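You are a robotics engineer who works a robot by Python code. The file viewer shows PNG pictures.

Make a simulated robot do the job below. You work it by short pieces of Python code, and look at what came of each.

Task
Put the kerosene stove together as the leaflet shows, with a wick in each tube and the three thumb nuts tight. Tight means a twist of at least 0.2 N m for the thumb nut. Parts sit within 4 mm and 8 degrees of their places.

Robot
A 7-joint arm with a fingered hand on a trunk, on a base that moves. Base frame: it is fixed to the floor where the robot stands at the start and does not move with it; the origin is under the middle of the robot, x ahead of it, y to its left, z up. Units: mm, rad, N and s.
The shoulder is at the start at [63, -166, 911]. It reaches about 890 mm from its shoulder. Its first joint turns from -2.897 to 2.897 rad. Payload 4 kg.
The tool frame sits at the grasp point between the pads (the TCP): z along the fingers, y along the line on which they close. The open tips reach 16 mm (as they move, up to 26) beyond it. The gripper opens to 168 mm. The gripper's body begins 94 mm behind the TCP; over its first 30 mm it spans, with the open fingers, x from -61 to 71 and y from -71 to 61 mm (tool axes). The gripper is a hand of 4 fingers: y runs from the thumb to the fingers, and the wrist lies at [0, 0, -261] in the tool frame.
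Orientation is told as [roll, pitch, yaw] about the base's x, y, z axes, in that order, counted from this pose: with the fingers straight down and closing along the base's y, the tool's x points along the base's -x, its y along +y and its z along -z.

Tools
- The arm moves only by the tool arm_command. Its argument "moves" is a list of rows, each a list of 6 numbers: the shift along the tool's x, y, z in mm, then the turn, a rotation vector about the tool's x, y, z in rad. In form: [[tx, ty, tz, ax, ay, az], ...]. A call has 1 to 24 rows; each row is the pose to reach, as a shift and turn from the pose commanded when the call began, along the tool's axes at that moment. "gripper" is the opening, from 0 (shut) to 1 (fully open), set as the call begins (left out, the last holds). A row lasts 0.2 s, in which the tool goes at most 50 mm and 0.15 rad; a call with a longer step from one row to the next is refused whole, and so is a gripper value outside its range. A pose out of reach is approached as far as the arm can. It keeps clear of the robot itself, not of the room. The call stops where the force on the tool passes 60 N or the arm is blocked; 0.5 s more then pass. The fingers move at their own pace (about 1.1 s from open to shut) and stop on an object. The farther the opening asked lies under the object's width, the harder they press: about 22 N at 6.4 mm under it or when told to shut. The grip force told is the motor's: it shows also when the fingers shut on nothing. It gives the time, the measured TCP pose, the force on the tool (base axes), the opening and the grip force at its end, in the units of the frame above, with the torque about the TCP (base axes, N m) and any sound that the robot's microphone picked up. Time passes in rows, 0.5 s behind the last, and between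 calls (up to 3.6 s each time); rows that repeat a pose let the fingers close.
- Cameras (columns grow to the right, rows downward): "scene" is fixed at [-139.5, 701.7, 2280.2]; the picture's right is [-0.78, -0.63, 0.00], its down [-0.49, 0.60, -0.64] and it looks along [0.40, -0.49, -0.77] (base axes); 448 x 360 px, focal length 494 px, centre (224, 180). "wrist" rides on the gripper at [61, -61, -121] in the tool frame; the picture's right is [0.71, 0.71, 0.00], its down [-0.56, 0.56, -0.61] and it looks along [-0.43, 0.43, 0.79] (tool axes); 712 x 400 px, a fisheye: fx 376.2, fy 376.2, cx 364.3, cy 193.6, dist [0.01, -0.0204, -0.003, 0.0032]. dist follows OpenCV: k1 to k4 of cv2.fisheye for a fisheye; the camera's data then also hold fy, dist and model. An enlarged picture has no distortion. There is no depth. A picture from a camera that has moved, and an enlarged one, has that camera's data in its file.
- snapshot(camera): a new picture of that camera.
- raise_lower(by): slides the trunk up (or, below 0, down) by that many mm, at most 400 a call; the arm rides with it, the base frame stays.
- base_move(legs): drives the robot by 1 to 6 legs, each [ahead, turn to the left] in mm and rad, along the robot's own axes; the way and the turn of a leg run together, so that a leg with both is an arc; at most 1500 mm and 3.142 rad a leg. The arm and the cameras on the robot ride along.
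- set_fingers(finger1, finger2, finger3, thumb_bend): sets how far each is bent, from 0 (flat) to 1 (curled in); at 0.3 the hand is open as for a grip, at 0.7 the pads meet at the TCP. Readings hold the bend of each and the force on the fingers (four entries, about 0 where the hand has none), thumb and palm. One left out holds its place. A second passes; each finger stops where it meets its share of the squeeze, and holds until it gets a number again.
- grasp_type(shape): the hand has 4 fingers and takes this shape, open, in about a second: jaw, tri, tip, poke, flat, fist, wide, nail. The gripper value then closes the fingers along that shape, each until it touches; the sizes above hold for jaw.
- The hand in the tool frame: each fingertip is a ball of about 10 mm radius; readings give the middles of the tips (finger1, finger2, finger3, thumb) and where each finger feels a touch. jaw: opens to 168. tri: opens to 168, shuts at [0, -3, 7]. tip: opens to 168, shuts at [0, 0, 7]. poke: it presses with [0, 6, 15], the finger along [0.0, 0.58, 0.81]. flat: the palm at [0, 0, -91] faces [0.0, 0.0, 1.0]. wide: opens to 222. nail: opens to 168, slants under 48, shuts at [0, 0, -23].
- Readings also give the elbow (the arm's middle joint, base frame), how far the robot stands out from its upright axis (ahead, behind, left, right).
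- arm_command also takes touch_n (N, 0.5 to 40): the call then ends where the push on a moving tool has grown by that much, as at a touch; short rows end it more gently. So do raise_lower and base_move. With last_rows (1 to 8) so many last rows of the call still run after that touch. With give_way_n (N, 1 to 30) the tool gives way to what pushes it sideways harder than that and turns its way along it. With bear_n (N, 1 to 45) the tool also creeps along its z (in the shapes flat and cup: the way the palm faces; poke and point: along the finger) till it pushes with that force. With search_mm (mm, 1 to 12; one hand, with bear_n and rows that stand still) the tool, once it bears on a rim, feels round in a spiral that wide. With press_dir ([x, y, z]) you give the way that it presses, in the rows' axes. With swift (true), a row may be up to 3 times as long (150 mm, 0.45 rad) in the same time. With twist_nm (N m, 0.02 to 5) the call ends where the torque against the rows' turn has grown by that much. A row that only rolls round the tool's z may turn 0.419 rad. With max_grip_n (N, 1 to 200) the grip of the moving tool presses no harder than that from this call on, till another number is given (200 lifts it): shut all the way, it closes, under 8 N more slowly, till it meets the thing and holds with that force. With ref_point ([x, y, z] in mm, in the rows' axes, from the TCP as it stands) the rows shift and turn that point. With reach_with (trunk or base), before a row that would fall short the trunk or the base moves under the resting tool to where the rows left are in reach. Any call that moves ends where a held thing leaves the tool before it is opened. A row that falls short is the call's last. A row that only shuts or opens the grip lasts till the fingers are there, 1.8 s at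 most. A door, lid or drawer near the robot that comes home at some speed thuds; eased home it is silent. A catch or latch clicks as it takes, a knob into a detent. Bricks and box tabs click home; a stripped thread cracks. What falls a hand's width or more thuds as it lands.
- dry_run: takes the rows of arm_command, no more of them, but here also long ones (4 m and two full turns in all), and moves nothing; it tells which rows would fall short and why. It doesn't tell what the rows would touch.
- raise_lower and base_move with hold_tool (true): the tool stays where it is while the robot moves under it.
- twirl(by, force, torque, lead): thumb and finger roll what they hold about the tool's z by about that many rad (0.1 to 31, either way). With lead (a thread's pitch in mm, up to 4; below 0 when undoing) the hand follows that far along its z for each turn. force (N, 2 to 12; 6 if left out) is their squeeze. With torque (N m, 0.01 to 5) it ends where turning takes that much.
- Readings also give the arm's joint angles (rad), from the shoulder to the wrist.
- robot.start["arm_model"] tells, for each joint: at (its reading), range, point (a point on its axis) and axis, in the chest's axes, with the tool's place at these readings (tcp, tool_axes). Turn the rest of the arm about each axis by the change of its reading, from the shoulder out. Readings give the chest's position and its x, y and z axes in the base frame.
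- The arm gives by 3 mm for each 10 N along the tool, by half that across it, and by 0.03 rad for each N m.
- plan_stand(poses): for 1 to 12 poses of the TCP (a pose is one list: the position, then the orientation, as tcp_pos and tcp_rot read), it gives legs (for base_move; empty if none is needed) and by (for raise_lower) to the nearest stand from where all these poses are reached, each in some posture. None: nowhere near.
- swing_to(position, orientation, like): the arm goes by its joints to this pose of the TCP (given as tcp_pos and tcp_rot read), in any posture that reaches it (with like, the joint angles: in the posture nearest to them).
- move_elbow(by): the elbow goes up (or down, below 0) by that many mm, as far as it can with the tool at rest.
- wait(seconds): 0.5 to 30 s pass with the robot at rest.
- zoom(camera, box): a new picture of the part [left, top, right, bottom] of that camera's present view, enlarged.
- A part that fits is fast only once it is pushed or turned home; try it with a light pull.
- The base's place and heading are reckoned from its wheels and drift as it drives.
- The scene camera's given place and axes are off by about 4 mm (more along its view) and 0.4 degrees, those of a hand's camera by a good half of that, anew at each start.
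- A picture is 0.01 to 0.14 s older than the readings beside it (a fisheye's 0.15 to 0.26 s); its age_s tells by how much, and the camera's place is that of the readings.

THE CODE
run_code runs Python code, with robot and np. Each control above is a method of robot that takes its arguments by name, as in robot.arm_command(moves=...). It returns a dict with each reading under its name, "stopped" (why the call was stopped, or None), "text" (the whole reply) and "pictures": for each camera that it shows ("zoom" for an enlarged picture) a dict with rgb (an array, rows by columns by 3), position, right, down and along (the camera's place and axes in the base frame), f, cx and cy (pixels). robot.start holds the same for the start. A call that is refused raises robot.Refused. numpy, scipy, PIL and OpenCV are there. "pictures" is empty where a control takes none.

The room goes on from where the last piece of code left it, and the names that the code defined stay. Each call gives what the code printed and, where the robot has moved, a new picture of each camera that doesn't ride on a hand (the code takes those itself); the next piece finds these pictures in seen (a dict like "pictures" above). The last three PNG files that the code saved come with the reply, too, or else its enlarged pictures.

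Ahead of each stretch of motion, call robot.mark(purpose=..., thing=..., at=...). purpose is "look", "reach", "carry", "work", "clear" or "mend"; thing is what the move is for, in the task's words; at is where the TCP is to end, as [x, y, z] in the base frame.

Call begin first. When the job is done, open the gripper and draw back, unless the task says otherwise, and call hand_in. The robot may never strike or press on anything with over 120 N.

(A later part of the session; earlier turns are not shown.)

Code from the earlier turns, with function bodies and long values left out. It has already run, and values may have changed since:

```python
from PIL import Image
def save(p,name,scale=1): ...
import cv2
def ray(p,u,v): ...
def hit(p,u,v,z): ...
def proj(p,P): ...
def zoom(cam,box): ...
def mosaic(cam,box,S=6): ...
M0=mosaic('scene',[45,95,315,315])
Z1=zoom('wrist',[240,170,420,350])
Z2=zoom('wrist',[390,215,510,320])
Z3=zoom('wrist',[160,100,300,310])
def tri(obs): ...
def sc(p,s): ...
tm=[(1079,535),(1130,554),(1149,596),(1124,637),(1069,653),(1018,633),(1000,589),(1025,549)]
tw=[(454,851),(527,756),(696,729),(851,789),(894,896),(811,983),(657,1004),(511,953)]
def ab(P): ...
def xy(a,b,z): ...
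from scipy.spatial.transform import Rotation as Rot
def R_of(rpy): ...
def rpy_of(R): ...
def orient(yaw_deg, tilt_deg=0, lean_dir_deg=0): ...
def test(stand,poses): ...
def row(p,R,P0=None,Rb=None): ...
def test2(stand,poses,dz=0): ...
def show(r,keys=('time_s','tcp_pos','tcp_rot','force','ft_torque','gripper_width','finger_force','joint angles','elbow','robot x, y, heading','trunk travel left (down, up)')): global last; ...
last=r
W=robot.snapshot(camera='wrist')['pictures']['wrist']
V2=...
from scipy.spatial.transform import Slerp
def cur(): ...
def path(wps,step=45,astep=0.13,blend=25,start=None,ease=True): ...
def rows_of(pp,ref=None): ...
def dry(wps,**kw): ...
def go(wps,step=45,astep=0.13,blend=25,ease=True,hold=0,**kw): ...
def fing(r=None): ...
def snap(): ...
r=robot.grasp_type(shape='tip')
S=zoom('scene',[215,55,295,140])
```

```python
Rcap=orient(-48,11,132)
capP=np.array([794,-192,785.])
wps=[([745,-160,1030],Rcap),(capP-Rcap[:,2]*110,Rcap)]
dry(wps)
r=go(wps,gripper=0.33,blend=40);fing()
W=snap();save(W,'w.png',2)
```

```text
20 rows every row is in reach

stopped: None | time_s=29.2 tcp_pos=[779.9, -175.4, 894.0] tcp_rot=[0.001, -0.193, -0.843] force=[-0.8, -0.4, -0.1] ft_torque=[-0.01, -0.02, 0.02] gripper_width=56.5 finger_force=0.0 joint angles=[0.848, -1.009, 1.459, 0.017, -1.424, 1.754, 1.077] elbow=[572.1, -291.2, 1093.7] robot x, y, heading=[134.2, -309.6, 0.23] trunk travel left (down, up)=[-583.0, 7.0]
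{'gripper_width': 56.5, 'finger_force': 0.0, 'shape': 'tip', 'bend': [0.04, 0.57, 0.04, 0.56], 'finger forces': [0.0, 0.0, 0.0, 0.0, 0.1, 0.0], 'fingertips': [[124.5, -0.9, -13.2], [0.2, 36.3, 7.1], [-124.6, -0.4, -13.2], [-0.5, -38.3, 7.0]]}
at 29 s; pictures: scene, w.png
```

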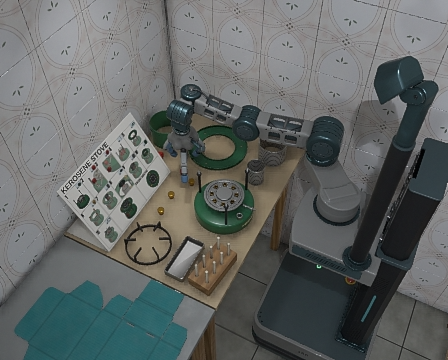

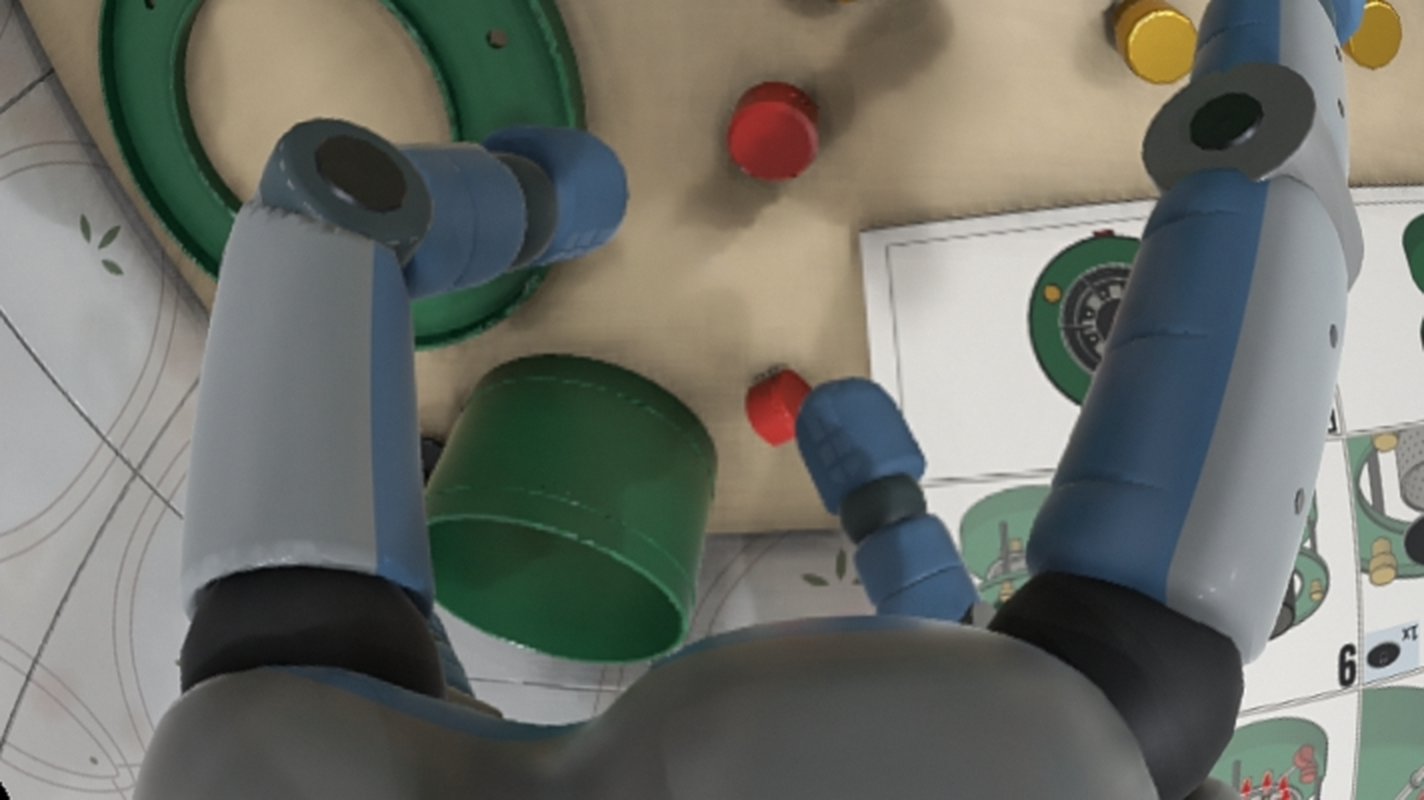

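```python
AM=robot.start['arm_model'];q_at=np.array(AM['at']);Jp=np.array(AM['point']);Ja=np.array(AM['axis']);Ja/=np.linalg.norm(Ja,axis=1)[:,None];Jr=np.array(AM['range'])
def fk(q,chest=None):
    if chest is None: chest=(np.array(last['chest position']),np.array(last['chest axes']).T)
    t,R=chest[0].copy(),chest[1].copy();pts=[];axs=[]
    for i in range(7):
        pts.append(t+R@Jp[i]);axs.append(R@Ja[i])
        Ri=Rot.from_rotvec(Ja[i]*(q[i]-q_at[i])).as_matrix()
        t=t+R@(Jp[i]-Ri@Jp[i]);R=R@Ri
    return t+R@np.array(AM['tcp']),R@np.array(AM['tool_axes']).T,np.array(pts),np.array(axs)
p,R,pts,axs=fk(last['joint angles']);print(p,rpy_of(R));print(pts);print(axs)
V3=dict(W=W,cap=zoom('wrist',[345,25,425,105]),knob=zoom('wrist',[350,165,430,245]),plate=zoom('wrist',[40,0,300,190]),drum=zoom('wrist',[200,165,370,335]),nuts=zoom('wrist',[540,0,712,70]))
save(V3['cap'],'a.png');save(V3['knob'],'b.png');save(V3['plate'],'c.png',2)
```

```text
[ 780.78 -175.74  894.8 ] [ 0.   -0.19 -0.84]
[[ 193.06 -293.93  940.41]
 [ 328.2  -390.35 1020.43]
 [ 328.19 -390.36 1100.23]
 [ 573.07 -290.01 1093.85]
 [ 764.81 -211.48 1149.65]
 [ 746.76 -138.84 1150.62]
 [ 755.93 -148.75 1081.94]]
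[[ 0.    0.   -1.  ]
 [ 0.    0.   -1.  ]
 [-0.38  0.93 -0.  ]
 [-0.38  0.93 -0.  ]
 [ 0.09  0.04 -1.  ]
 [-0.97 -0.24 -0.09]
 [ 0.13 -0.14 -0.98]]
at 29 s; pictures: a.png, b.png, c.png
```

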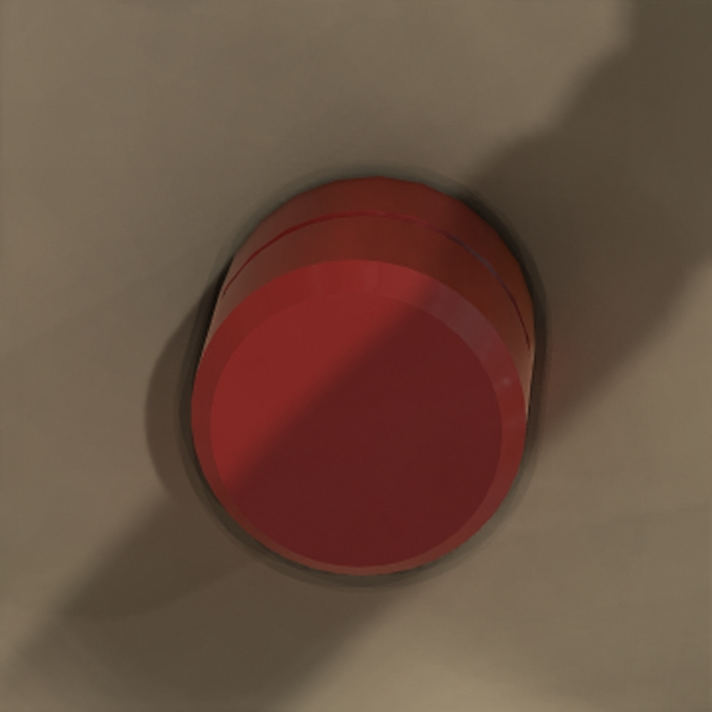

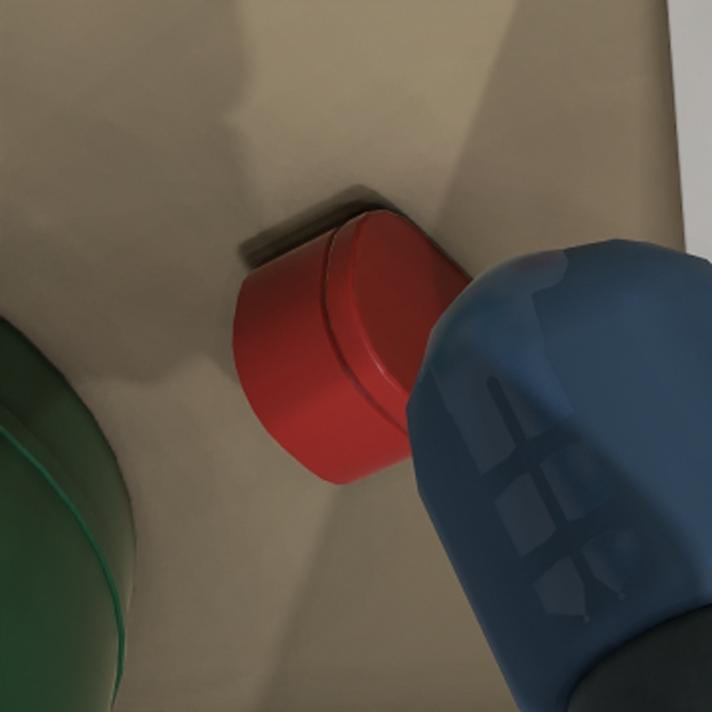

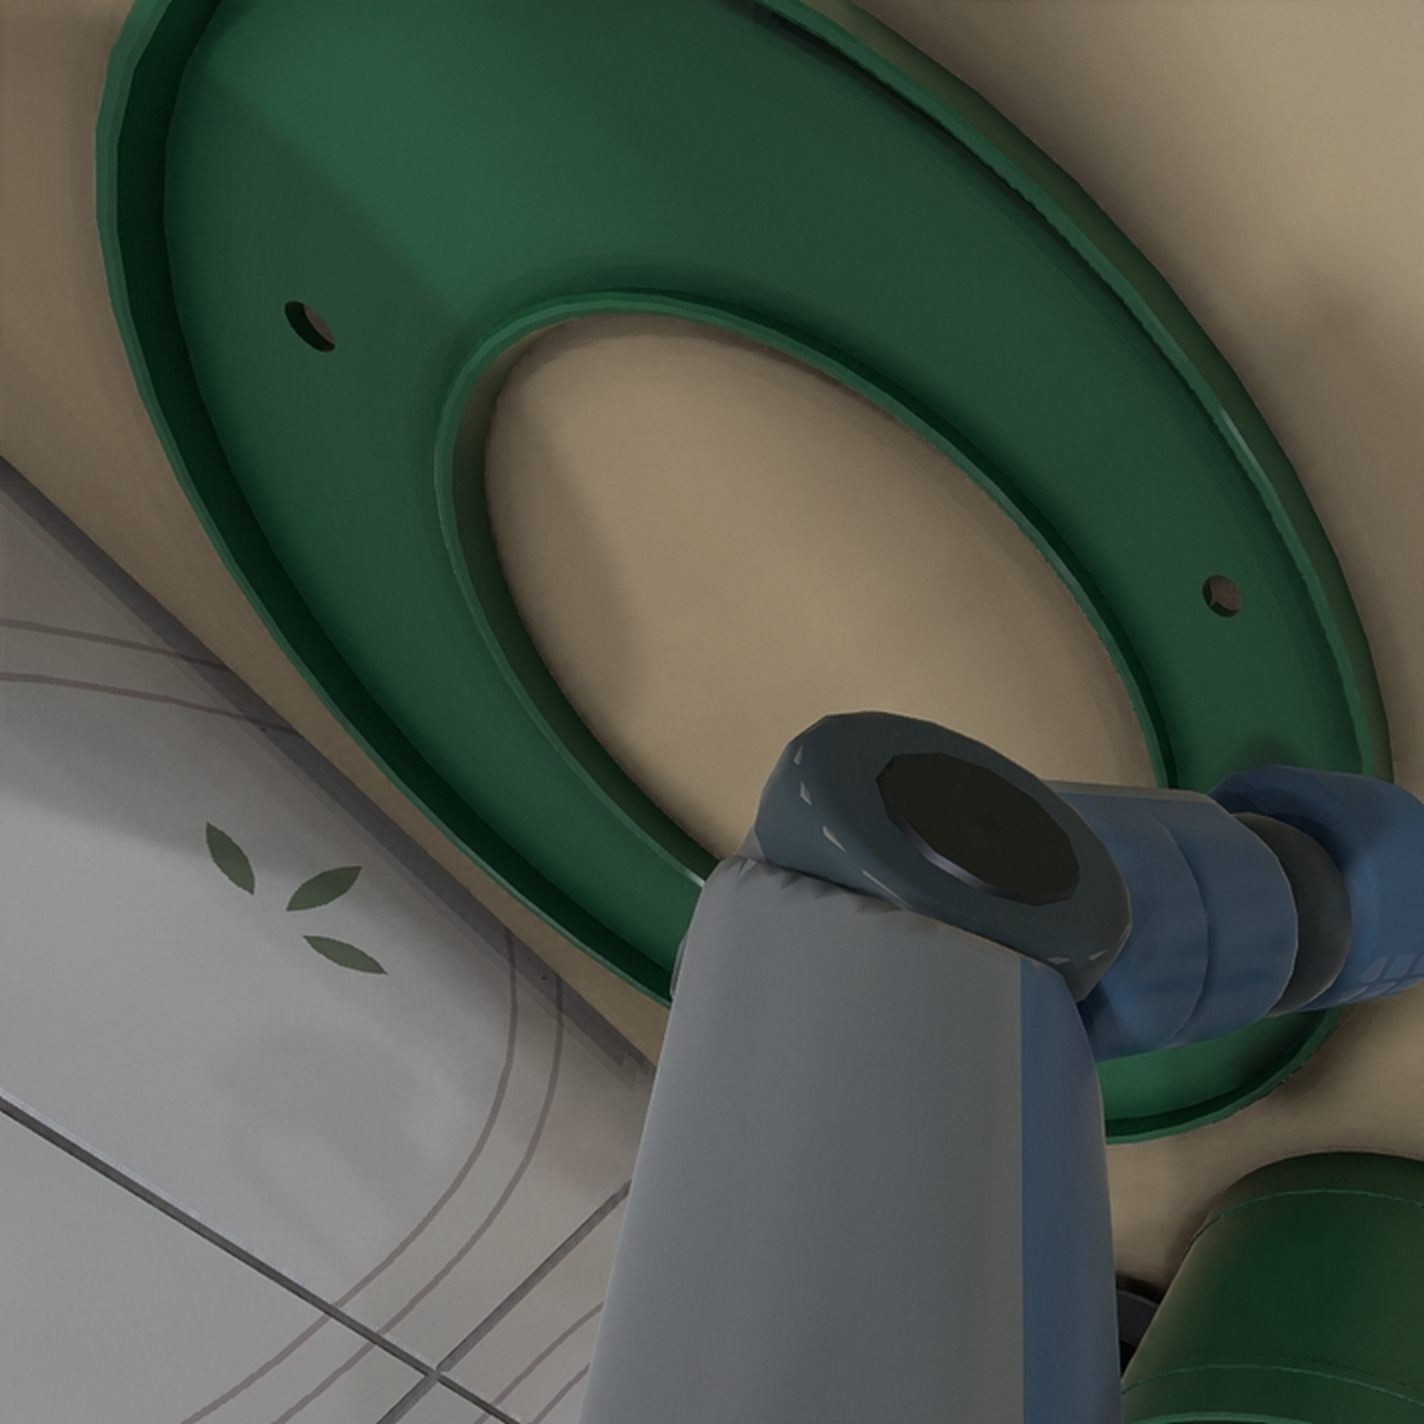

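```python
from scipy.optimize import least_squares
from scipy.ndimage import map_coordinates, gaussian_filter
def ortho(p,c,half,res=0.1,ex=(1,0,0),ey=(0,-1,0)):
    n=int(2*half/res);g=(np.arange(n)+0.5)*res-half
    X,Y=np.meshgrid(g,g);P=np.asarray(c,float)+X[...,None]*np.array(ex)+Y[...,None]*np.array(ey)
    uv=proj(p,P).astype(np.float32)-0.5
    return cv2.remap(p['rgb'],uv[...,0],uv[...,1],cv2.INTER_CUBIC)
def samp(p,P,blur=0.6):
    uv=proj(p,P)-0.5
    key='_g%g'%blur
    if key not in p: p[key]=np.stack([gaussian_filter(p['rgb'][...,c].astype(np.float32),blur) for c in range(3)],-1)
    im=p[key]
    ok=(uv[...,0]>1)&(uv[...,0]<im.shape[1]-2)&(uv[...,1]>1)&(uv[...,1]<im.shape[0]-2)
    return np.stack([map_coordinates(im[...,c],[uv[...,1],uv[...,0]],order=1,mode='nearest') for c in range(3)],-1),ok
def circ(p,c,r,w=1.5,chan=None,sign=0,arc=(0,360),n=72,it=3,fixr=False,ridge=False,ax=((1,0,0),(0,1,0))):
    c=np.array(c,float);e1,e2=np.array(ax[0],float),np.array(ax[1],float)
    for k in range(it):
        a=np.radians(np.linspace(arc[0],arc[1],n,endpoint=False));d=np.cos(a)[:,None]*e1+np.sin(a)[:,None]*e2
        t=np.linspace(-w,w,41)
        v,ok=samp(p,c+d[:,None,:]*(r+t)[None,:,None])
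        if chan is not None: v=(v@np.array(chan,float))[...,None]
        if ridge: g=v.sum(-1)*(sign or 1);g=g-g.min(1,keepdims=True)
        else:
            g=np.gradient(v,axis=1)
            g=np.linalg.norm(g,axis=-1) if sign==0 else np.maximum(sign*g.sum(-1),0)
        j=g.argmax(1);m=ok.all(1)&(j>0)&(j<40)
        gw=np.maximum(g-0.6*g.max(1,keepdims=True),0)*(np.abs(np.arange(41)[None]-j[:,None])<=8)
        rr=r+(gw*t).sum(1)/np.maximum(gw.sum(1),1e-9)
        xy_=np.stack([np.cos(a)*rr,np.sin(a)*rr],1)[m]
        f=lambda x:np.linalg.norm(xy_-x[:2],axis=1)-(r if fixr else x[2])
        s=least_squares(f,[0,0,r],loss='cauchy',f_scale=0.1*w)
        c=c+s.x[0]*e1+s.x[1]*e2
        if not fixr:r=s.x[2]
        w=max(w*0.7,0.5)
    return c,r,float(np.median(np.abs(s.fun))),int(m.sum())
def draw(p,circles=(),pts=(),scale=2,name='o.png',crop=None):
    im=cv2.resize(p['rgb'],None,fx=scale,fy=scale,interpolation=cv2.INTER_CUBIC).copy()
    a=np.linspace(0,2*np.pi,120)
    for cc in circles:
        c,r=cc[:2];e1,e2=(np.array([1,0,0]),np.array([0,1,0])) if len(cc)<3 else cc[2]
        uv=proj(p,np.asarray(c)+r*(np.cos(a)[:,None]*e1+np.sin(a)[:,None]*e2))*scale-0.5
        for u in uv: cv2.circle(im,(int(round(u[0])),int(round(u[1]))),1,(0,255,255),-1)
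    for P in pts:
        u=proj(p,P)*scale-0.5;cv2.drawMarker(im,(int(round(u[0])),int(round(u[1]))),(255,0,255),cv2.MARKER_CROSS,14,1)
    if crop: im=im[crop[1]:crop[3],crop[0]:crop[2]]
    if name: Image.fromarray(im).save(name)
    return im
OBS=[] # (view id, frame, kind, pic, name, u, v, sigma_px)
def add(vid,frame,p,name,u,v,sig=1.0,s=1): OBS.append((vid,frame,'scene' if vid.startswith('S') else 'wrist',p,name,u/s,v/s,sig))
def addc(vid,frame,p,name,u,v,z,r,s=1,sig=0.5,**kw):
    c,rr,e,n=circ(p,hit(p,u/s,v/s,z),r,**kw);uv=proj(p,c);add(vid,frame,p,name,uv[0],uv[1],sig);return c,rr,e,n
for i in range(8):
    print(i,addc('S0',0,M0,'t%d'%i,*tm[i],863.5,6,w=2,chan=(1,1,-1.5),ridge=True),addc('W0',0,Z1,'t%d'%i,*tw[i],863.5,6,s=2,w=2,chan=(1,1,-1.5),ridge=True))
t2=[(581,418),(863,456),(1034,674),(1000,922),(802,1063),(551,1033),(373,842),(378,584)]
for i in range(8): print(addc('W2',2,V2['stove'],'t%d'%i,*t2[i],863.5,6,s=2,w=2,chan=(1,1,-1.5),ridge=True))
```

```text
0 (array([ 580.53, -189.21,  863.5 ]), np.float64(6.160149759867394), 0.10913308026682689, 72) (array([ 573.73, -186.57,  863.5 ]), np.float64(6.235506426297446), 0.11796394466257487, 72)
1 (array([ 546.95, -196.87,  863.5 ]), np.float64(6.200917605645213), 0.12255343807101182, 72) (array([ 540.75, -194.27,  863.5 ]), np.float64(6.138955425610196), 0.13979409936715204, 72)
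2 (array([ 517.73, -178.57,  863.5 ]), np.float64(6.189347577103038), 0.1124570188336036, 72) (array([ 511.63, -176.22,  863.5 ]), np.float64(6.198562051481627), 0.13725406036030607, 72)
3 (array([ 509.98, -145.08,  863.5 ]), np.float64(6.200315444432374), 0.0903489005070055, 72) (array([ 503.68, -142.88,  863.5 ]), np.float64(6.2911562350036645), 0.10313303008079133, 72)
4 (array([ 528.15, -115.65,  863.5 ]), np.float64(6.168613536548953), 0.0803964866831075, 63) (array([ 521.47, -113.83,  863.5 ]), np.float64(6.258947961550707), 0.10424167077936586, 72)
5 (array([ 561.65, -107.94,  863.5 ]), np.float64(6.201510860898728), 0.12422418704008509, 72) (array([ 554.66, -106.05,  863.5 ]), np.float64(6.194395966046117), 0.08784931845573496, 72)
6 (array([ 590.93, -126.23,  863.5 ]), np.float64(6.1510143085127105), 0.10523041427562019, 72) (array([ 583.75, -124.13,  863.5 ]), np.float64(6.2073094641675715), 0.11165486796761481, 72)
7 (array([ 598.64, -159.88,  863.5 ]), np.float64(6.252670217442989), 0.12909068110840627, 72) (array([ 591.47, -157.64,  863.5 ]), np.float64(6.227588134469734), 0.07613017628532237, 72)
(array([ 584.4 , -176.05,  863.5 ]), np.float64(6.370969354372188), 0.013409998806352963, 72)
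(array([ 550.79, -184.18,  863.5 ]), np.float64(6.377646048370383), 0.010786223285244922, 72)
(array([ 521.28, -166.19,  863.5 ]), np.float64(6.3767287077832435), 0.012891651802483306, 72)
(array([ 513.16, -132.65,  863.5 ]), np.float64(6.368938375362133), 0.012718381816028135, 72)
(array([ 531.18, -103.22,  863.5 ]), np.float64(6.36143137075076), 0.013378238085605343, 72)
(array([564.74, -95.13, 863.5 ]), np.float64(6.351919682173429), 0.0139783923896033, 72)
(array([ 594.23, -113.09,  863.5 ]), np.float64(6.367363844051833), 0.014211075011328234, 72)
(array([ 602.39, -146.6 ,  863.5 ]), np.float64(6.366422264773881), 0.010685093765160136, 72)
at 29 s; pictures: none, as the robot has not moved
```

```python
Vw=V2['wide']
print('neck',addc('S0',0,M0,'neck',1167,722,832.5,10,w=2,ridge=True),addc('W0',0,Z1,'neck',1062,597,832.5,10,s=2,w=2,ridge=True),addc('W2',2,V2['stove'],'neck',1258,1022,832.5,10,s=2,w=2,ridge=True))
add('S0',0,M0,'pA',924,455,1.5);add('S0',0,M0,'pB',1213.5,438,1.5);add('S0',0,M0,'pC',1086,648,1.5)
add('W0',0,Z1,'pB',295,936,1,2)
for n,u,v in [('pA',463,649),('pB',1128,367),('pC',1033,999)]: add('W2',2,Vw,n,u,v,0.7,2)
add('S0',0,M0,'sp',1264,690,2);add('W0',0,Z1,'sp',1001,404,1,2);add('W2',2,Vw,'sp',1325,595,1.5,2)
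for n,m,w in [('n1',(695,686),(316,720)),('n2',(757,591),(270,493)),('n3',(879,514),(358,211))]:
    print(n,addc('S0',0,M0,n,*m,788,11.5,w=2,ridge=True,sig=1),addc('W2',2,Vw,n,*w,788,11,s=2,w=2,ridge=True))
print(addc('W0',0,Z1,'n2',731,1174,788,11,s=2,w=2,ridge=True,arc=(120,330),sig=1.5))
wm=dict(w0=(1040,857),w1=(1102,893),w2=(997,910),w3=(1059,947),w4=(952,964),w5=(1015,1002),w6=(906,1020),w7=(970,1059))
ww=dict(w0=(1058,1112),w1=(1171,1138),w2=(1026,1196),w3=(1136,1220),w4=(998,1275),w5=(1104,1296),w6=(972,1347),w7=(1073,1366))
for n in wm: add('S0',0,M0,n,*wm[n],1.5);add('W2',2,Vw,n,*ww[n],1,2)
add('W0',0,Z2,'w1',855,992,3,2);add('W0',0,Z2,'w0',629,1124,3,2)
print('cap',addc('S0',0,M0,'cap',833,452,782,13,w=2.5,sig=1.5),addc('W3',2,V3['cap'],'cap',356,430,782,13,w=1.2))
add('S0',0,M0,'h2',1178,307,1);add('S0',0,M0,'h3',968,409,1);add('S0',0,M0,'h1',961,228,1)
add('W3',2,V3['plate'],'h2',310,326,1,2);add('W3',2,V3['plate'],'h3',1223,596,1,2);add('W0',0,Z3,'h3',582,1031,1,2)
add('S0',0,M0,'lf',755,460,2);add('W3',2,V3['W'],'lf',861,234,1,2)
print(addc('W3',2,V3['nuts'],'n2',*proj(V3['nuts'],hit(V3['W'],1161/2,48/2,788)),788,11,w=2,ridge=True,sig=1.5))
def corr(p,kind,cal,frame_T=None,dv=None):
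    B=np.stack([p['right'],p['down'],p['along']],1).astype(float);U,_,Vt=np.linalg.svd(B);B=U@Vt
    o=np.array(p['position'],float)+B@cal[3:6];B=B@Rot.from_rotvec(cal[:3]).as_matrix()
    if dv is not None: o=o+dv[3:];B=Rot.from_rotvec(dv[:3]).as_matrix()@B
    if frame_T is not None:
        Rz=Rot.from_euler('z',frame_T[2]).as_matrix();c0=np.array([550,-150,0.])
        o=Rz@(o-c0)+c0+np.array([frame_T[0],frame_T[1],0]);B=Rz@B
    q={k:v for k,v in p.items()};q.update(position=o,right=B[:,0],down=B[:,1],along=B[:,2]);return q
CURF=2
def BA(verbose=True,skip=()):
    global CW,CS,FT,PT,DV
    obs=[o for o in OBS if o[4] not in skip]
    cnt={}
    for o in obs: cnt.setdefault(o[4],set()).add(o[0])
    names=[n for n in cnt if len(cnt[n])>1];obs=[o for o in obs if o[4] in names]
    frames=sorted({o[1] for o in obs}-{CURF});views=sorted({o[0] for o in obs if o[2]=='wrist'})
    X0=[tri([(o[3],o[5],o[6]) for o in obs if o[4]==n])[0] for n in names]
    nf,nv=len(frames),len(views)
    x0=np.r_[np.zeros(12+3*nf+6*nv),np.ravel(X0)]
    sg=np.r_[[0.004]*3,[2.0]*3,[0.006]*3,[4.]*3,[20,20,0.05]*nf,([0.0008]*3+[0.35]*3)*nv]
    groups={}
    for o in obs: groups.setdefault(id(o[3]),[]).append(o)
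    def unpack(x):
        return x[:6],x[6:12],{f:x[12+3*i:15+3*i] for i,f in enumerate(frames)},{v:x[12+3*nf+6*i:18+3*nf+6*i] for i,v in enumerate(views)},x[len(sg):].reshape(-1,3)
    idx={n:i for i,n in enumerate(names)}
    def f(x):
        cw,cs,ft,dv,X=unpack(x);res=[]
        for g in groups.values():
            o=g[0];q=corr(o[3],o[2],cw if o[2]=='wrist' else cs,ft.get(o[1]),dv.get(o[0]))
            uv=proj(q,X[[idx[o[4]] for o in g]])
            res.append(((uv-np.array([o[5:7] for o in g]))/np.array([o[7] for o in g])[:,None]).ravel())
        res=np.concatenate(res);res=np.sign(res)*np.sqrt(2*4*(np.sqrt(1+res**2/4)-1))
        return np.r_[res,x[:len(sg)]/sg]
    s=least_squares(f,x0,x_scale=np.r_[sg,np.ones(3*len(names))],max_nfev=30)
    CW,CS,FT,DV,X=unpack(s.x);PT=dict(zip(names,X))
    cov=np.linalg.inv(s.jac.T@s.jac);sd=np.sqrt(np.diag(cov))
    if verbose:
        print('CW',CW[:3]*1000,CW[3:],'sd',sd[:3]*1000,sd[3:6]);print('CS',CS[:3]*1000,CS[3:]);print('FT',FT)
        for i,n in enumerate(names):print(n,X[i],sd[len(sg)+3*i:len(sg)+3*i+3])
    k=0
    for g in groups.values():
        for o in g:
            e=s.fun[k:k+2];k+=2
            if np.linalg.norm(e)>2.5:print('  outlier',o[0],o[4],e)
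    print('cost',s.cost,len(s.fun)-len(x0))
BA()
```

```text
neck (array([ 465.01, -130.1 ,  832.5 ]), np.float64(9.429841589724836), 0.0856558520515538, 61) (array([ 458.94, -128.61,  832.5 ]), np.float64(9.371812549989526), 0.056033407254028056, 58) (array([ 468.  , -118.96,  832.5 ]), np.float64(9.42118536336458), 0.08280632701589141, 72)
n1 (array([729.06,   7.39, 788.  ]), np.float64(12.541118509486761), 0.283741233226003, 54) (array([730.16,  19.42, 788.  ]), np.float64(10.597253481669894), 0.13187850979353044, 63)
n2 (array([750.51, -72.37, 788.  ]), np.float64(12.533845472611375), 0.2191239757391923, 51) (array([752.26, -59.22, 788.  ]), np.float64(10.600903789308814), 0.16351507965483503, 68)
n3 (array([ 731.2 , -167.77,  788.  ]), np.float64(10.693933132164014), 0.1582214034464462, 70) (array([ 735.65, -155.92,  788.  ]), np.float64(10.478865093302558), 0.1595127466325419, 71)
(array([717.39,   7.28, 788.  ]), np.float64(11.436008294556101), 0.09925237775075324, 47)
cap (array([ 793.7, -191.4,  782. ]), np.float64(14.917369875930824), 0.07016787851619632, 71) (array([ 792.18, -176.92,  782.  ]), np.float64(12.923831217450424), 0.02145296485108794, 72)
(array([745.44, -57.09, 788.  ]), np.float64(10.658836365692007), 0.22073537335174898, 64)
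CW [-4.45 -3.32  0.95] [2.77 1.38 2.45] sd [1.86 2.4  2.34] [0.85 1.51 1.46]
CS [-3.89 -2.13 -5.08] [ 1.17 -1.49 -3.35]
FT {0: array([3.04, 9.24, 0.  ])}
t0 [ 581.35 -172.72  863.2 ] [0.63 0.69 2.21]
t1 [ 547.77 -180.77  863.37] [0.64 0.75 2.21]
t2 [ 518.36 -162.74  863.46] [0.69 0.84 2.21]
t3 [ 510.33 -129.25  863.56] [0.75 0.89 2.22]
t4 [528.38 -99.8  863.43] [0.78 0.88 2.22]
t5 [561.93 -91.76 863.38] [0.78 0.82 2.22]
t6 [ 591.35 -109.78  863.31] [0.74 0.74 2.22]
t7 [ 599.41 -143.3   863.12] [0.67 0.68 2.21]
neck [ 465.28 -115.14  832.43] [0.84 1.03 2.27]
pA [ 652.7  -112.23  941.29] [0.77 0.85 2.33]
pB [ 526.65 -232.35  942.45] [0.64 0.78 2.15]
pC [486.39 -63.51 942.12] [0.93 1.15 2.26]
sp [ 431.86 -166.29  838.75] [0.97 1.22 2.39]
n1 [728.44  24.4  785.92] [1.17 0.93 2.47]
n2 [749.92 -54.9  786.82] [0.99 0.78 2.44]
n3 [ 733.56 -151.54  784.31] [0.86 0.68 2.52]
w0 [445.22  26.47 874.69] [1.21 1.37 2.34]
w1 [403.71  22.68 875.37] [1.23 1.46 2.34]
w2 [441.66  68.18 874.83] [1.32 1.46 2.42]
w3 [399.79  64.52 875.34] [1.35 1.54 2.43]
w4 [437.8  110.05 875.55] [1.42 1.53 2.44]
w5 [396.   106.08 875.68] [1.44 1.61 2.45]
w6 [433.96 151.87 875.69] [1.52 1.59 2.46]
w7 [392.38 147.78 875.66] [1.53 1.67 2.47]
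cap [ 798.82 -175.7   776.34] [1.75 0.79 3.82]
h2 [ 707.84 -434.63  765.51] [0.76 1.82 2.66]
h3 [ 759.45 -270.51  763.95] [0.76 0.76 2.45]
lf [ 840.36 -144.7   765.42] [2.27 1.   3.84]
  outlier W0 n2 [-18.84 -10.19]
cost 242.73247119427364 60
at 29 s; pictures: none, as the robot has not moved
```

```python
OBS=[o if not(o[0]=='W0' and o[4]=='n2') else o[:4]+('n1',)+o[5:] for o in OBS]
BA(verbose=False);print(CW[:3]*1000,CW[3:],FT,PT['cap'],PT['n1'],PT['n2'],PT['n3'],PT['t0'])
def cw(p,vid=None): return corr(p,'wrist',CW,None,DV.get(vid))
def cs(p): return corr(p,'scene',CS,FT[0])
c,rr,e,n=circ(cw(V3['cap']),hit(cw(V3['cap']),356,430,782),13);print(c,rr)
capP=np.array([c[0],c[1],784.])
r=go([(capP-Rcap[:,2]*40,Rcap)],step=30);fing()
W=snap();save(W,'w.png',2)
u=proj(cw(W),c);u2=proj(cw(W),[928,-180,777])
V4=dict(W=W,cap=zoom('wrist',[u[0]-45,u[1]-45,u[0]+45,u[1]+45]),knob=zoom('wrist',[u2[0]-40,u2[1]-40,u2[0]+40,u2[1]+40]))
save(V4['cap'],'a.png');save(V4['knob'],'b.png')
```

```text
cost 11.807740658853842 60
[-4.75 -2.28  0.23] [2.49 1.29 2.36] {0: array([3.64, 9.01, 0.01])} [ 798.7  -175.79  776.42] [727.92  24.31 786.61] [749.73 -55.   786.63] [ 733.28 -151.49  784.83] [ 581.27 -172.85  863.8 ]
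[ 796.19 -175.32  782.  ] 13.278692081748524
stopped: None | time_s=29.9 tcp_pos=[779.6, -174.3, 889.9] tcp_rot=[-0.007, -0.186, -0.839] force=[0.5, -0.6, 0.2] ft_torque=[0.01, -0.03, 0.04] gripper_width=56.5 finger_force=0.1 joint angles=[0.833, -0.99, 1.464, 0.023, -1.415, 1.749, 1.063] elbow=[575.3, -289.7, 1092.1] robot x, y, heading=[134.2, -309.6, 0.23] trunk travel left (down, up)=[-583.0, 7.0]
{'gripper_width': 56.5, 'finger_force': 0.1, 'shape': 'tip', 'bend': [0.04, 0.57, 0.04, 0.56], 'finger forces': [0.0, 0.1, 0.1, 0.0, 0.0, 0.0], 'fingertips': [[124.5, -0.9, -13.2], [0.2, 36.3, 7.1], [-124.6, -0.4, -13.2], [-0.5, -38.3, 7.0]]}
at 30 s; pictures: scene, w.png, a.png, b.png
```

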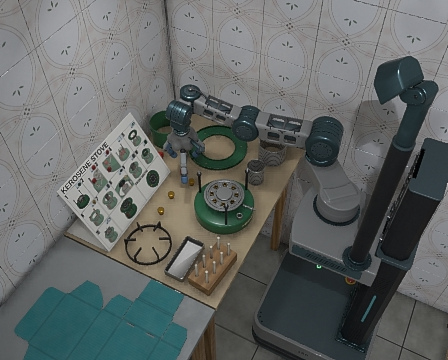

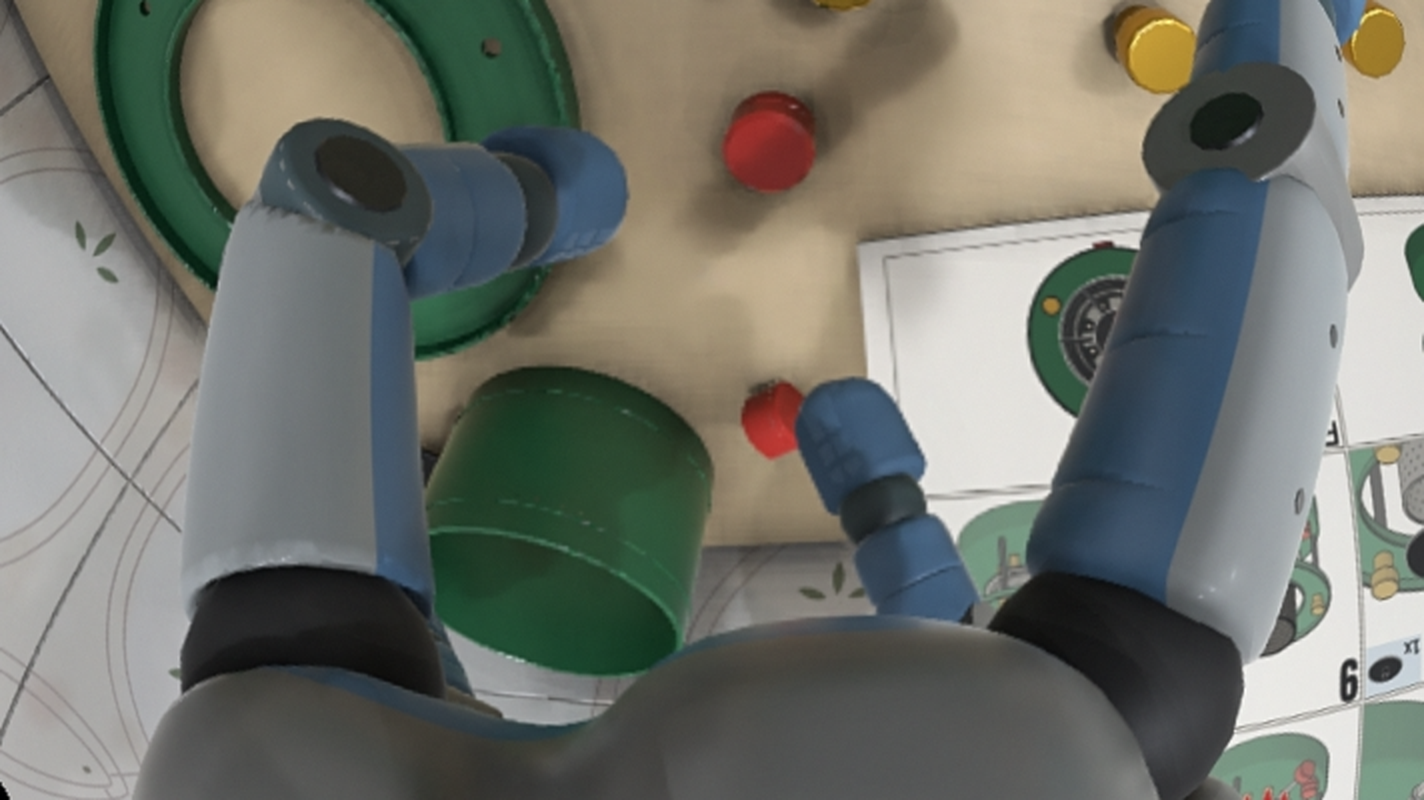

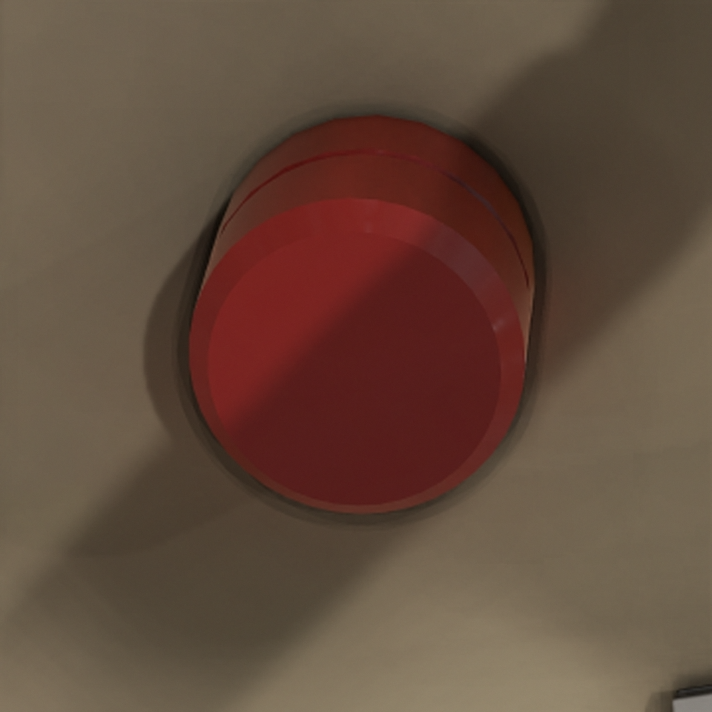

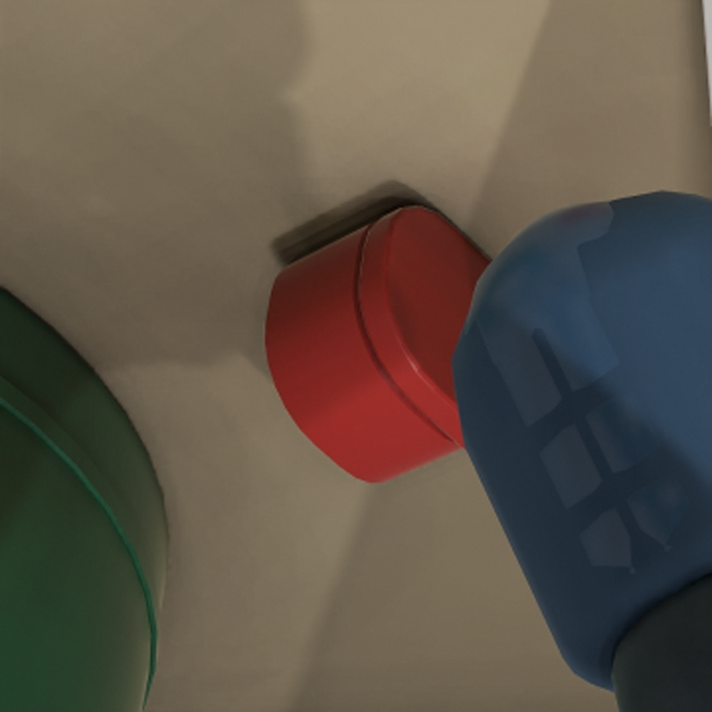

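```python
print(last['text'])
def ik(p,R,q0,fix=None,wc=0.0,chest=None):
    q0=np.array(q0,float);mid=Jr.mean(1);half=(Jr[:,1]-Jr[:,0])/2
    def f(q):
        pp,RR,_,_=fk(q,chest)
        r=[pp-p,300*Rot.from_matrix(RR@R.T).as_rotvec(),wc*((q-mid)/half)**3*np.array([0.3,1,1,1,1,1,.3]),0.02*(q-q0)]
        if fix: r.append([300*(q[k]-v) for k,v in fix.items()])
        return np.concatenate(r)
    s=least_squares(f,np.clip(q0,Jr[:,0]+1e-3,Jr[:,1]-1e-3),bounds=(Jr[:,0],Jr[:,1]))
    return s.x,np.linalg.norm(s.fun[:6])
p,R=cur()
for j1 in (0.8,0.6,0.4,0.2,0,-0.2,-0.4):
    q,e=ik(p,R,[j1,-0.5,1.0,0.9,0,1.3,0],fix={0:j1},wc=1);q2,e2=ik(capP,Rcap,q,fix={0:j1},wc=1);print(q,round(e,1),fk(q)[2][3],q2,round(e2,1))
```

```text
time_s: 29.9
tcp_pos: [779.6, -174.3, 889.9]
tcp_rot: [-0.007, -0.186, -0.839]
force: [0.5, -0.6, 0.2]
ft_torque: [0.01, -0.03, 0.04]
gripper_width: 56.5
finger_force: 0.1
shape: tip
bend: [0.04, 0.57, 0.04, 0.56]
finger forces: [0.0, 0.1, 0.1, 0.0, 0.0, 0.0]
fingertips: [[124.5, -0.9, -13.2], [0.2, 36.3, 7.1], [-124.6, -0.4, -13.2], [-0.5, -38.3, 7.0]]
joint angles: [0.833, -0.99, 1.464, 0.023, -1.415, 1.749, 1.063]
elbow: [575.3, -289.7, 1092.1]
out of reach, approached as far as the arm can: row 1 (row 1: joint 4, 5 at its end (1 is at the shoulder); short by 9.0 mm and 0.017 rad)
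joints allow a turn about the tool's z of: [1.92, -4.014]
trunk travel left (down, up): [-583.0, 7.0]
robot x, y, heading: [134.2, -309.6, 0.23]
stands out: [734.0, 262.0, 267.0, 267.0]
chest position: [134.7, -307.6, 1100.1]
chest axes: [[0.9741, 0.226, 0.0002], [-0.226, 0.9741, 0.0001], [-0.0001, -0.0001, 1.0]]
stops so far: 1
[ 0.8  -1.16  0.83  1.24  0.36  1.02 -0.45] 0.0 [ 514.34 -262.23 1249.69] [ 0.8  -1.13  1.1   1.14  0.29  0.85 -0.39] 0.0
[ 0.6  -0.92  0.72  1.44  0.31  0.93 -0.44] 0.0 [ 518.86 -250.15 1273.42] [ 0.6  -0.89  0.99  1.35  0.25  0.74 -0.39] 0.0
[ 0.4  -0.66  0.64  1.58  0.28  0.86 -0.46] 0.0 [ 520.52 -235.05 1289.01] [ 0.4  -0.64  0.92  1.5   0.23  0.66 -0.42] 0.0
[ 0.2  -0.39  0.59  1.67  0.26  0.82 -0.51] 0.0 [ 519.49 -217.86 1298.37] [ 0.2  -0.37  0.88  1.59  0.22  0.6  -0.47] 0.0
[-0.   -0.11  0.57  1.71  0.25  0.79 -0.58] 0.0 [ 516.19 -199.53 1302.28] [-0.   -0.09  0.86  1.62  0.21  0.57 -0.53] 0.0
[-0.2   0.17  0.57  1.69  0.24  0.78 -0.65] 0.0 [ 511.04 -181.22 1301.02] [-0.2   0.19  0.87  1.61  0.2   0.56 -0.61] 0.0
[-0.4   0.45  0.61  1.63  0.23  0.8  -0.73] 0.0 [ 504.35 -164.13 1294.52] [-0.4   0.46  0.9   1.54  0.19  0.59 -0.68] 0.0
at 30 s; pictures: none, as the robot has not moved
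```

```python
robot.mark(purpose='mend',thing='arm posture over the filler cap',at=[780,-174,890])
r=robot.move_elbow(by=170);show(r);print(r['text'].split('\n')[-1])
```

```text
stopped: None | time_s=30.3 tcp_pos=[779.8, -174.2, 889.9] tcp_rot=[-0.008, -0.184, -0.841] force=[0.8, 0.1, -0.1] ft_torque=[0.01, 0.01, 0.01] gripper_width=56.5 finger_force=0.0 joint angles=[0.834, -0.99, 1.464, 0.021, -1.415, 1.749, 1.063] elbow=[575.3, -289.7, 1092.1] robot x, y, heading=[134.2, -309.6, 0.23] trunk travel left (down, up)=[-583.0, 7.0]
stops so far: 1
at 30 s; pictures: scene
```

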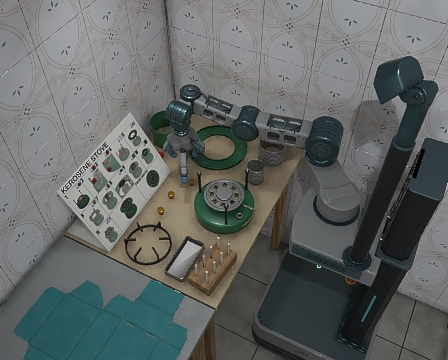

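```python
print(r['text'])
def toolcam(p):
    # camera (corrected) in the tool frame
    q=dict(p);q.update(position=np.array([61.,-61,-121]),right=np.array([1,1,0])/2**.5,along=np.array([-0.434,0.434,0.7895]))
    q['along']=q['along']/np.linalg.norm(q['along']);q['down']=np.cross(q['along'],q['right']);return corr(q,'wrist',CW)
Wt=toolcam(W)
def hitp(p,u,v,n,d0):
    d=ray(p,u,v);o=np.array(p['position']);n=np.array(n,float);return o+d*(d0-o@n)/(d@n)
print('thumb knuckle open',hitp(Wt,140,72,[1,0,0],11),'0.56',hitp(Wt,181,86,[1,0,0],11),'f1 open',hitp(Wt,575,69,[0,1,0],-11),'f1 .04',hitp(Wt,613,60,[0,1,0],-11))
print('thumb base',hitp(Wt,155,315,[1,0,0],0),'f1 base',hitp(Wt,560,320,[0,1,0],0))
```

```text
time_s: 30.3
tcp_pos: [779.8, -174.2, 889.9]
tcp_rot: [-0.008, -0.184, -0.841]
force: [0.8, 0.1, -0.1]
ft_torque: [0.01, 0.01, 0.01]
gripper_width: 56.5
finger_force: 0.0
shape: tip
bend: [0.04, 0.57, 0.04, 0.56]
finger forces: [0.0, 0.0, 0.0, 0.0, 0.1, 0.1]
fingertips: [[124.5, -0.9, -13.2], [0.2, 36.3, 7.1], [-124.6, -0.4, -13.2], [-0.5, -38.3, 7.0]]
joint angles: [0.834, -0.99, 1.464, 0.021, -1.415, 1.749, 1.063]
elbow: [575.3, -289.7, 1092.1]
out of reach, approached as far as the arm can: row 1
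trunk travel left (down, up): [-583.0, 7.0]
robot x, y, heading: [134.2, -309.6, 0.23]
stands out: [734.0, 262.0, 267.0, 267.0]
chest position: [134.9, -307.5, 1100.1]
chest axes: [[0.9741, 0.226, -0.0001], [-0.226, 0.9741, 0.0], [0.0001, 0.0, 1.0]]
stops so far: 1
thumb knuckle open [ 11.   -76.82 -49.36] 0.56 [ 11.   -67.56 -43.71] f1 open [ 77.31 -11.   -50.09] f1 .04 [ 84.41 -11.   -56.04]
thumb base [  0.   -47.27 -89.36] f1 base [ 48.65   0.   -90.53]
at 30 s; pictures: none, as the robot has not moved
```

```python
add('S0',0,M0,'blkb',1153,987,1.5);add('W0',0,Z2,'blkb',713,252,1.5,2);add('W2',2,Vw,'blkb',1224,925,1,2)
add('S0',0,M0,'blkt',1153,951,1.5);add('W0',0,Z2,'blkt',769,461,1.5,2);add('W2',2,Vw,'blkt',1233,987,1,2)
OBS=[o for o in OBS if not(o[0]=='S0' and o[4]=='cap')]
BA(verbose=False);print(CW[:3]*1000,CW[3:],{k:PT[k] for k in('blkb','blkt','h2','h3','t0','n1','pA')})
SC=cs(M0);w2=cw(V2['stove'],'W2');w0=cw(Z1,'W0');w0=corr(Z1,'wrist',CW,FT[0],DV['W0'])
C=np.mean([PT['t%d'%i] for i in range(8)],0);print('C',C)
def two(pa,pb,c,r,**kw):
    # height and radius of a level circle from two views
    c=np.array(c,float)
    for k in range(3):
        ca,ra,ea,_=circ(pa,c,r,**kw.get('a',{}));cb,rb,eb,_=circ(pb,c,r,**kw.get('b',{}))
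        X,e=tri([(pa,*proj(pa,ca)),(pb,*proj(pb,cb))]);r=rb*np.linalg.norm(X-pb['position'])/np.linalg.norm(cb-pb['position']);c=X
    return c,round(r,2),e,round(ea,2),round(eb,2)
for n,u0,u2 in [('boss',(677,884),(695,764))]:
    X,e=tri([(sc(w0,2),*u0),(sc(w2,2),*u2)]);print(n,X,e);print(two(w0,w2,X,28,a=dict(w=1),b=dict(w=1)))
for n,(u,v,z) in dict(bowl=(1264,700,856),ridgeO=(1195,700,860),ridgeO2=(1203,700,857),ridgeI=(1155,720,862),bossB=(931,750,857)).items():
    print(n,np.linalg.norm((hit(sc(w2,2),u,v,z)-C)[:2]))
Tz=761.5
for n,c,r_,z in [('plate',(1036,313),124,Tz+12),('plateIn',(1036,312),74,Tz+8),('drum',(729,165),70,Tz+90),('outer',(1368,283),57,Tz+80),('inner',(1267,423),34,Tz+80),('triv',(621,897),83,Tz+6)]:
    print(n,circ(SC,hit(SC,*c,z),r_,w=4))
print('leaf',hit(SC,386,940,Tz),hit(SC,755,460,Tz),'tab',hit(SC,1558,330,Tz),hit(SC,1027,1285,Tz),hit(SC,780,50,Tz))
```

```text
cost 11.74395731622066 65
[-5.   -2.07  0.26] [2.55 1.22 2.29] {'blkb': array([383.53,  -1.6 , 762.56]), 'blkt': array([383.88,  -0.93, 805.34]), 'h2': array([ 708.12, -434.92,  765.27]), 'h3': array([ 759.12, -270.07,  764.76]), 't0': array([ 581.09, -172.83,  863.75]), 'n1': array([727.7 ,  24.32, 786.66]), 'pA': array([ 652.37, -112.32,  941.67])}
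C [ 554.58 -136.44  863.9 ]
boss [ 554.79 -136.37  865.6 ] [0.3, 0.3]
(array([ 554.48, -135.31,  865.1 ]), np.float64(28.7), [0.1, 0.1], 0.14, 0.03)
bowl 73.92140472429264
ridgeO 64.92795604259696
ridgeO2 65.9588057928474
ridgeI 59.578325161720386
bossB 30.081825020505267
plate (array([ 776.35, -361.93,  773.5 ]), np.float64(127.23639561694135), 0.5240318570109537, 65)
plateIn (array([ 780.7, -367.2,  769.5]), np.float64(72.71967913772474), 0.1921040197143924, 67)
drum (array([ 984.07, -280.43,  851.5 ]), np.float64(69.75790692883912), 0.1668635865525374, 68)
outer (array([ 582.14, -477.53,  841.5 ]), np.float64(54.27789361346149), 0.17877302245914706, 72)
inner (array([ 557.62, -334.48,  841.5 ]), np.float64(31.521346697940082), 0.13310632274409606, 70)
triv (array([664.  , 154.82, 767.5 ]), np.float64(85.01884007981428), 0.5585526790211546, 64)
leaf [752.56 262.79 761.5 ] [ 841.52 -146.63  761.5 ] tab [ 493.66 -590.61  761.5 ] [320.66 185.99 761.5 ] [1107.64 -453.71  761.5 ]
at 30 s; pictures: none, as the robot has not moved
```

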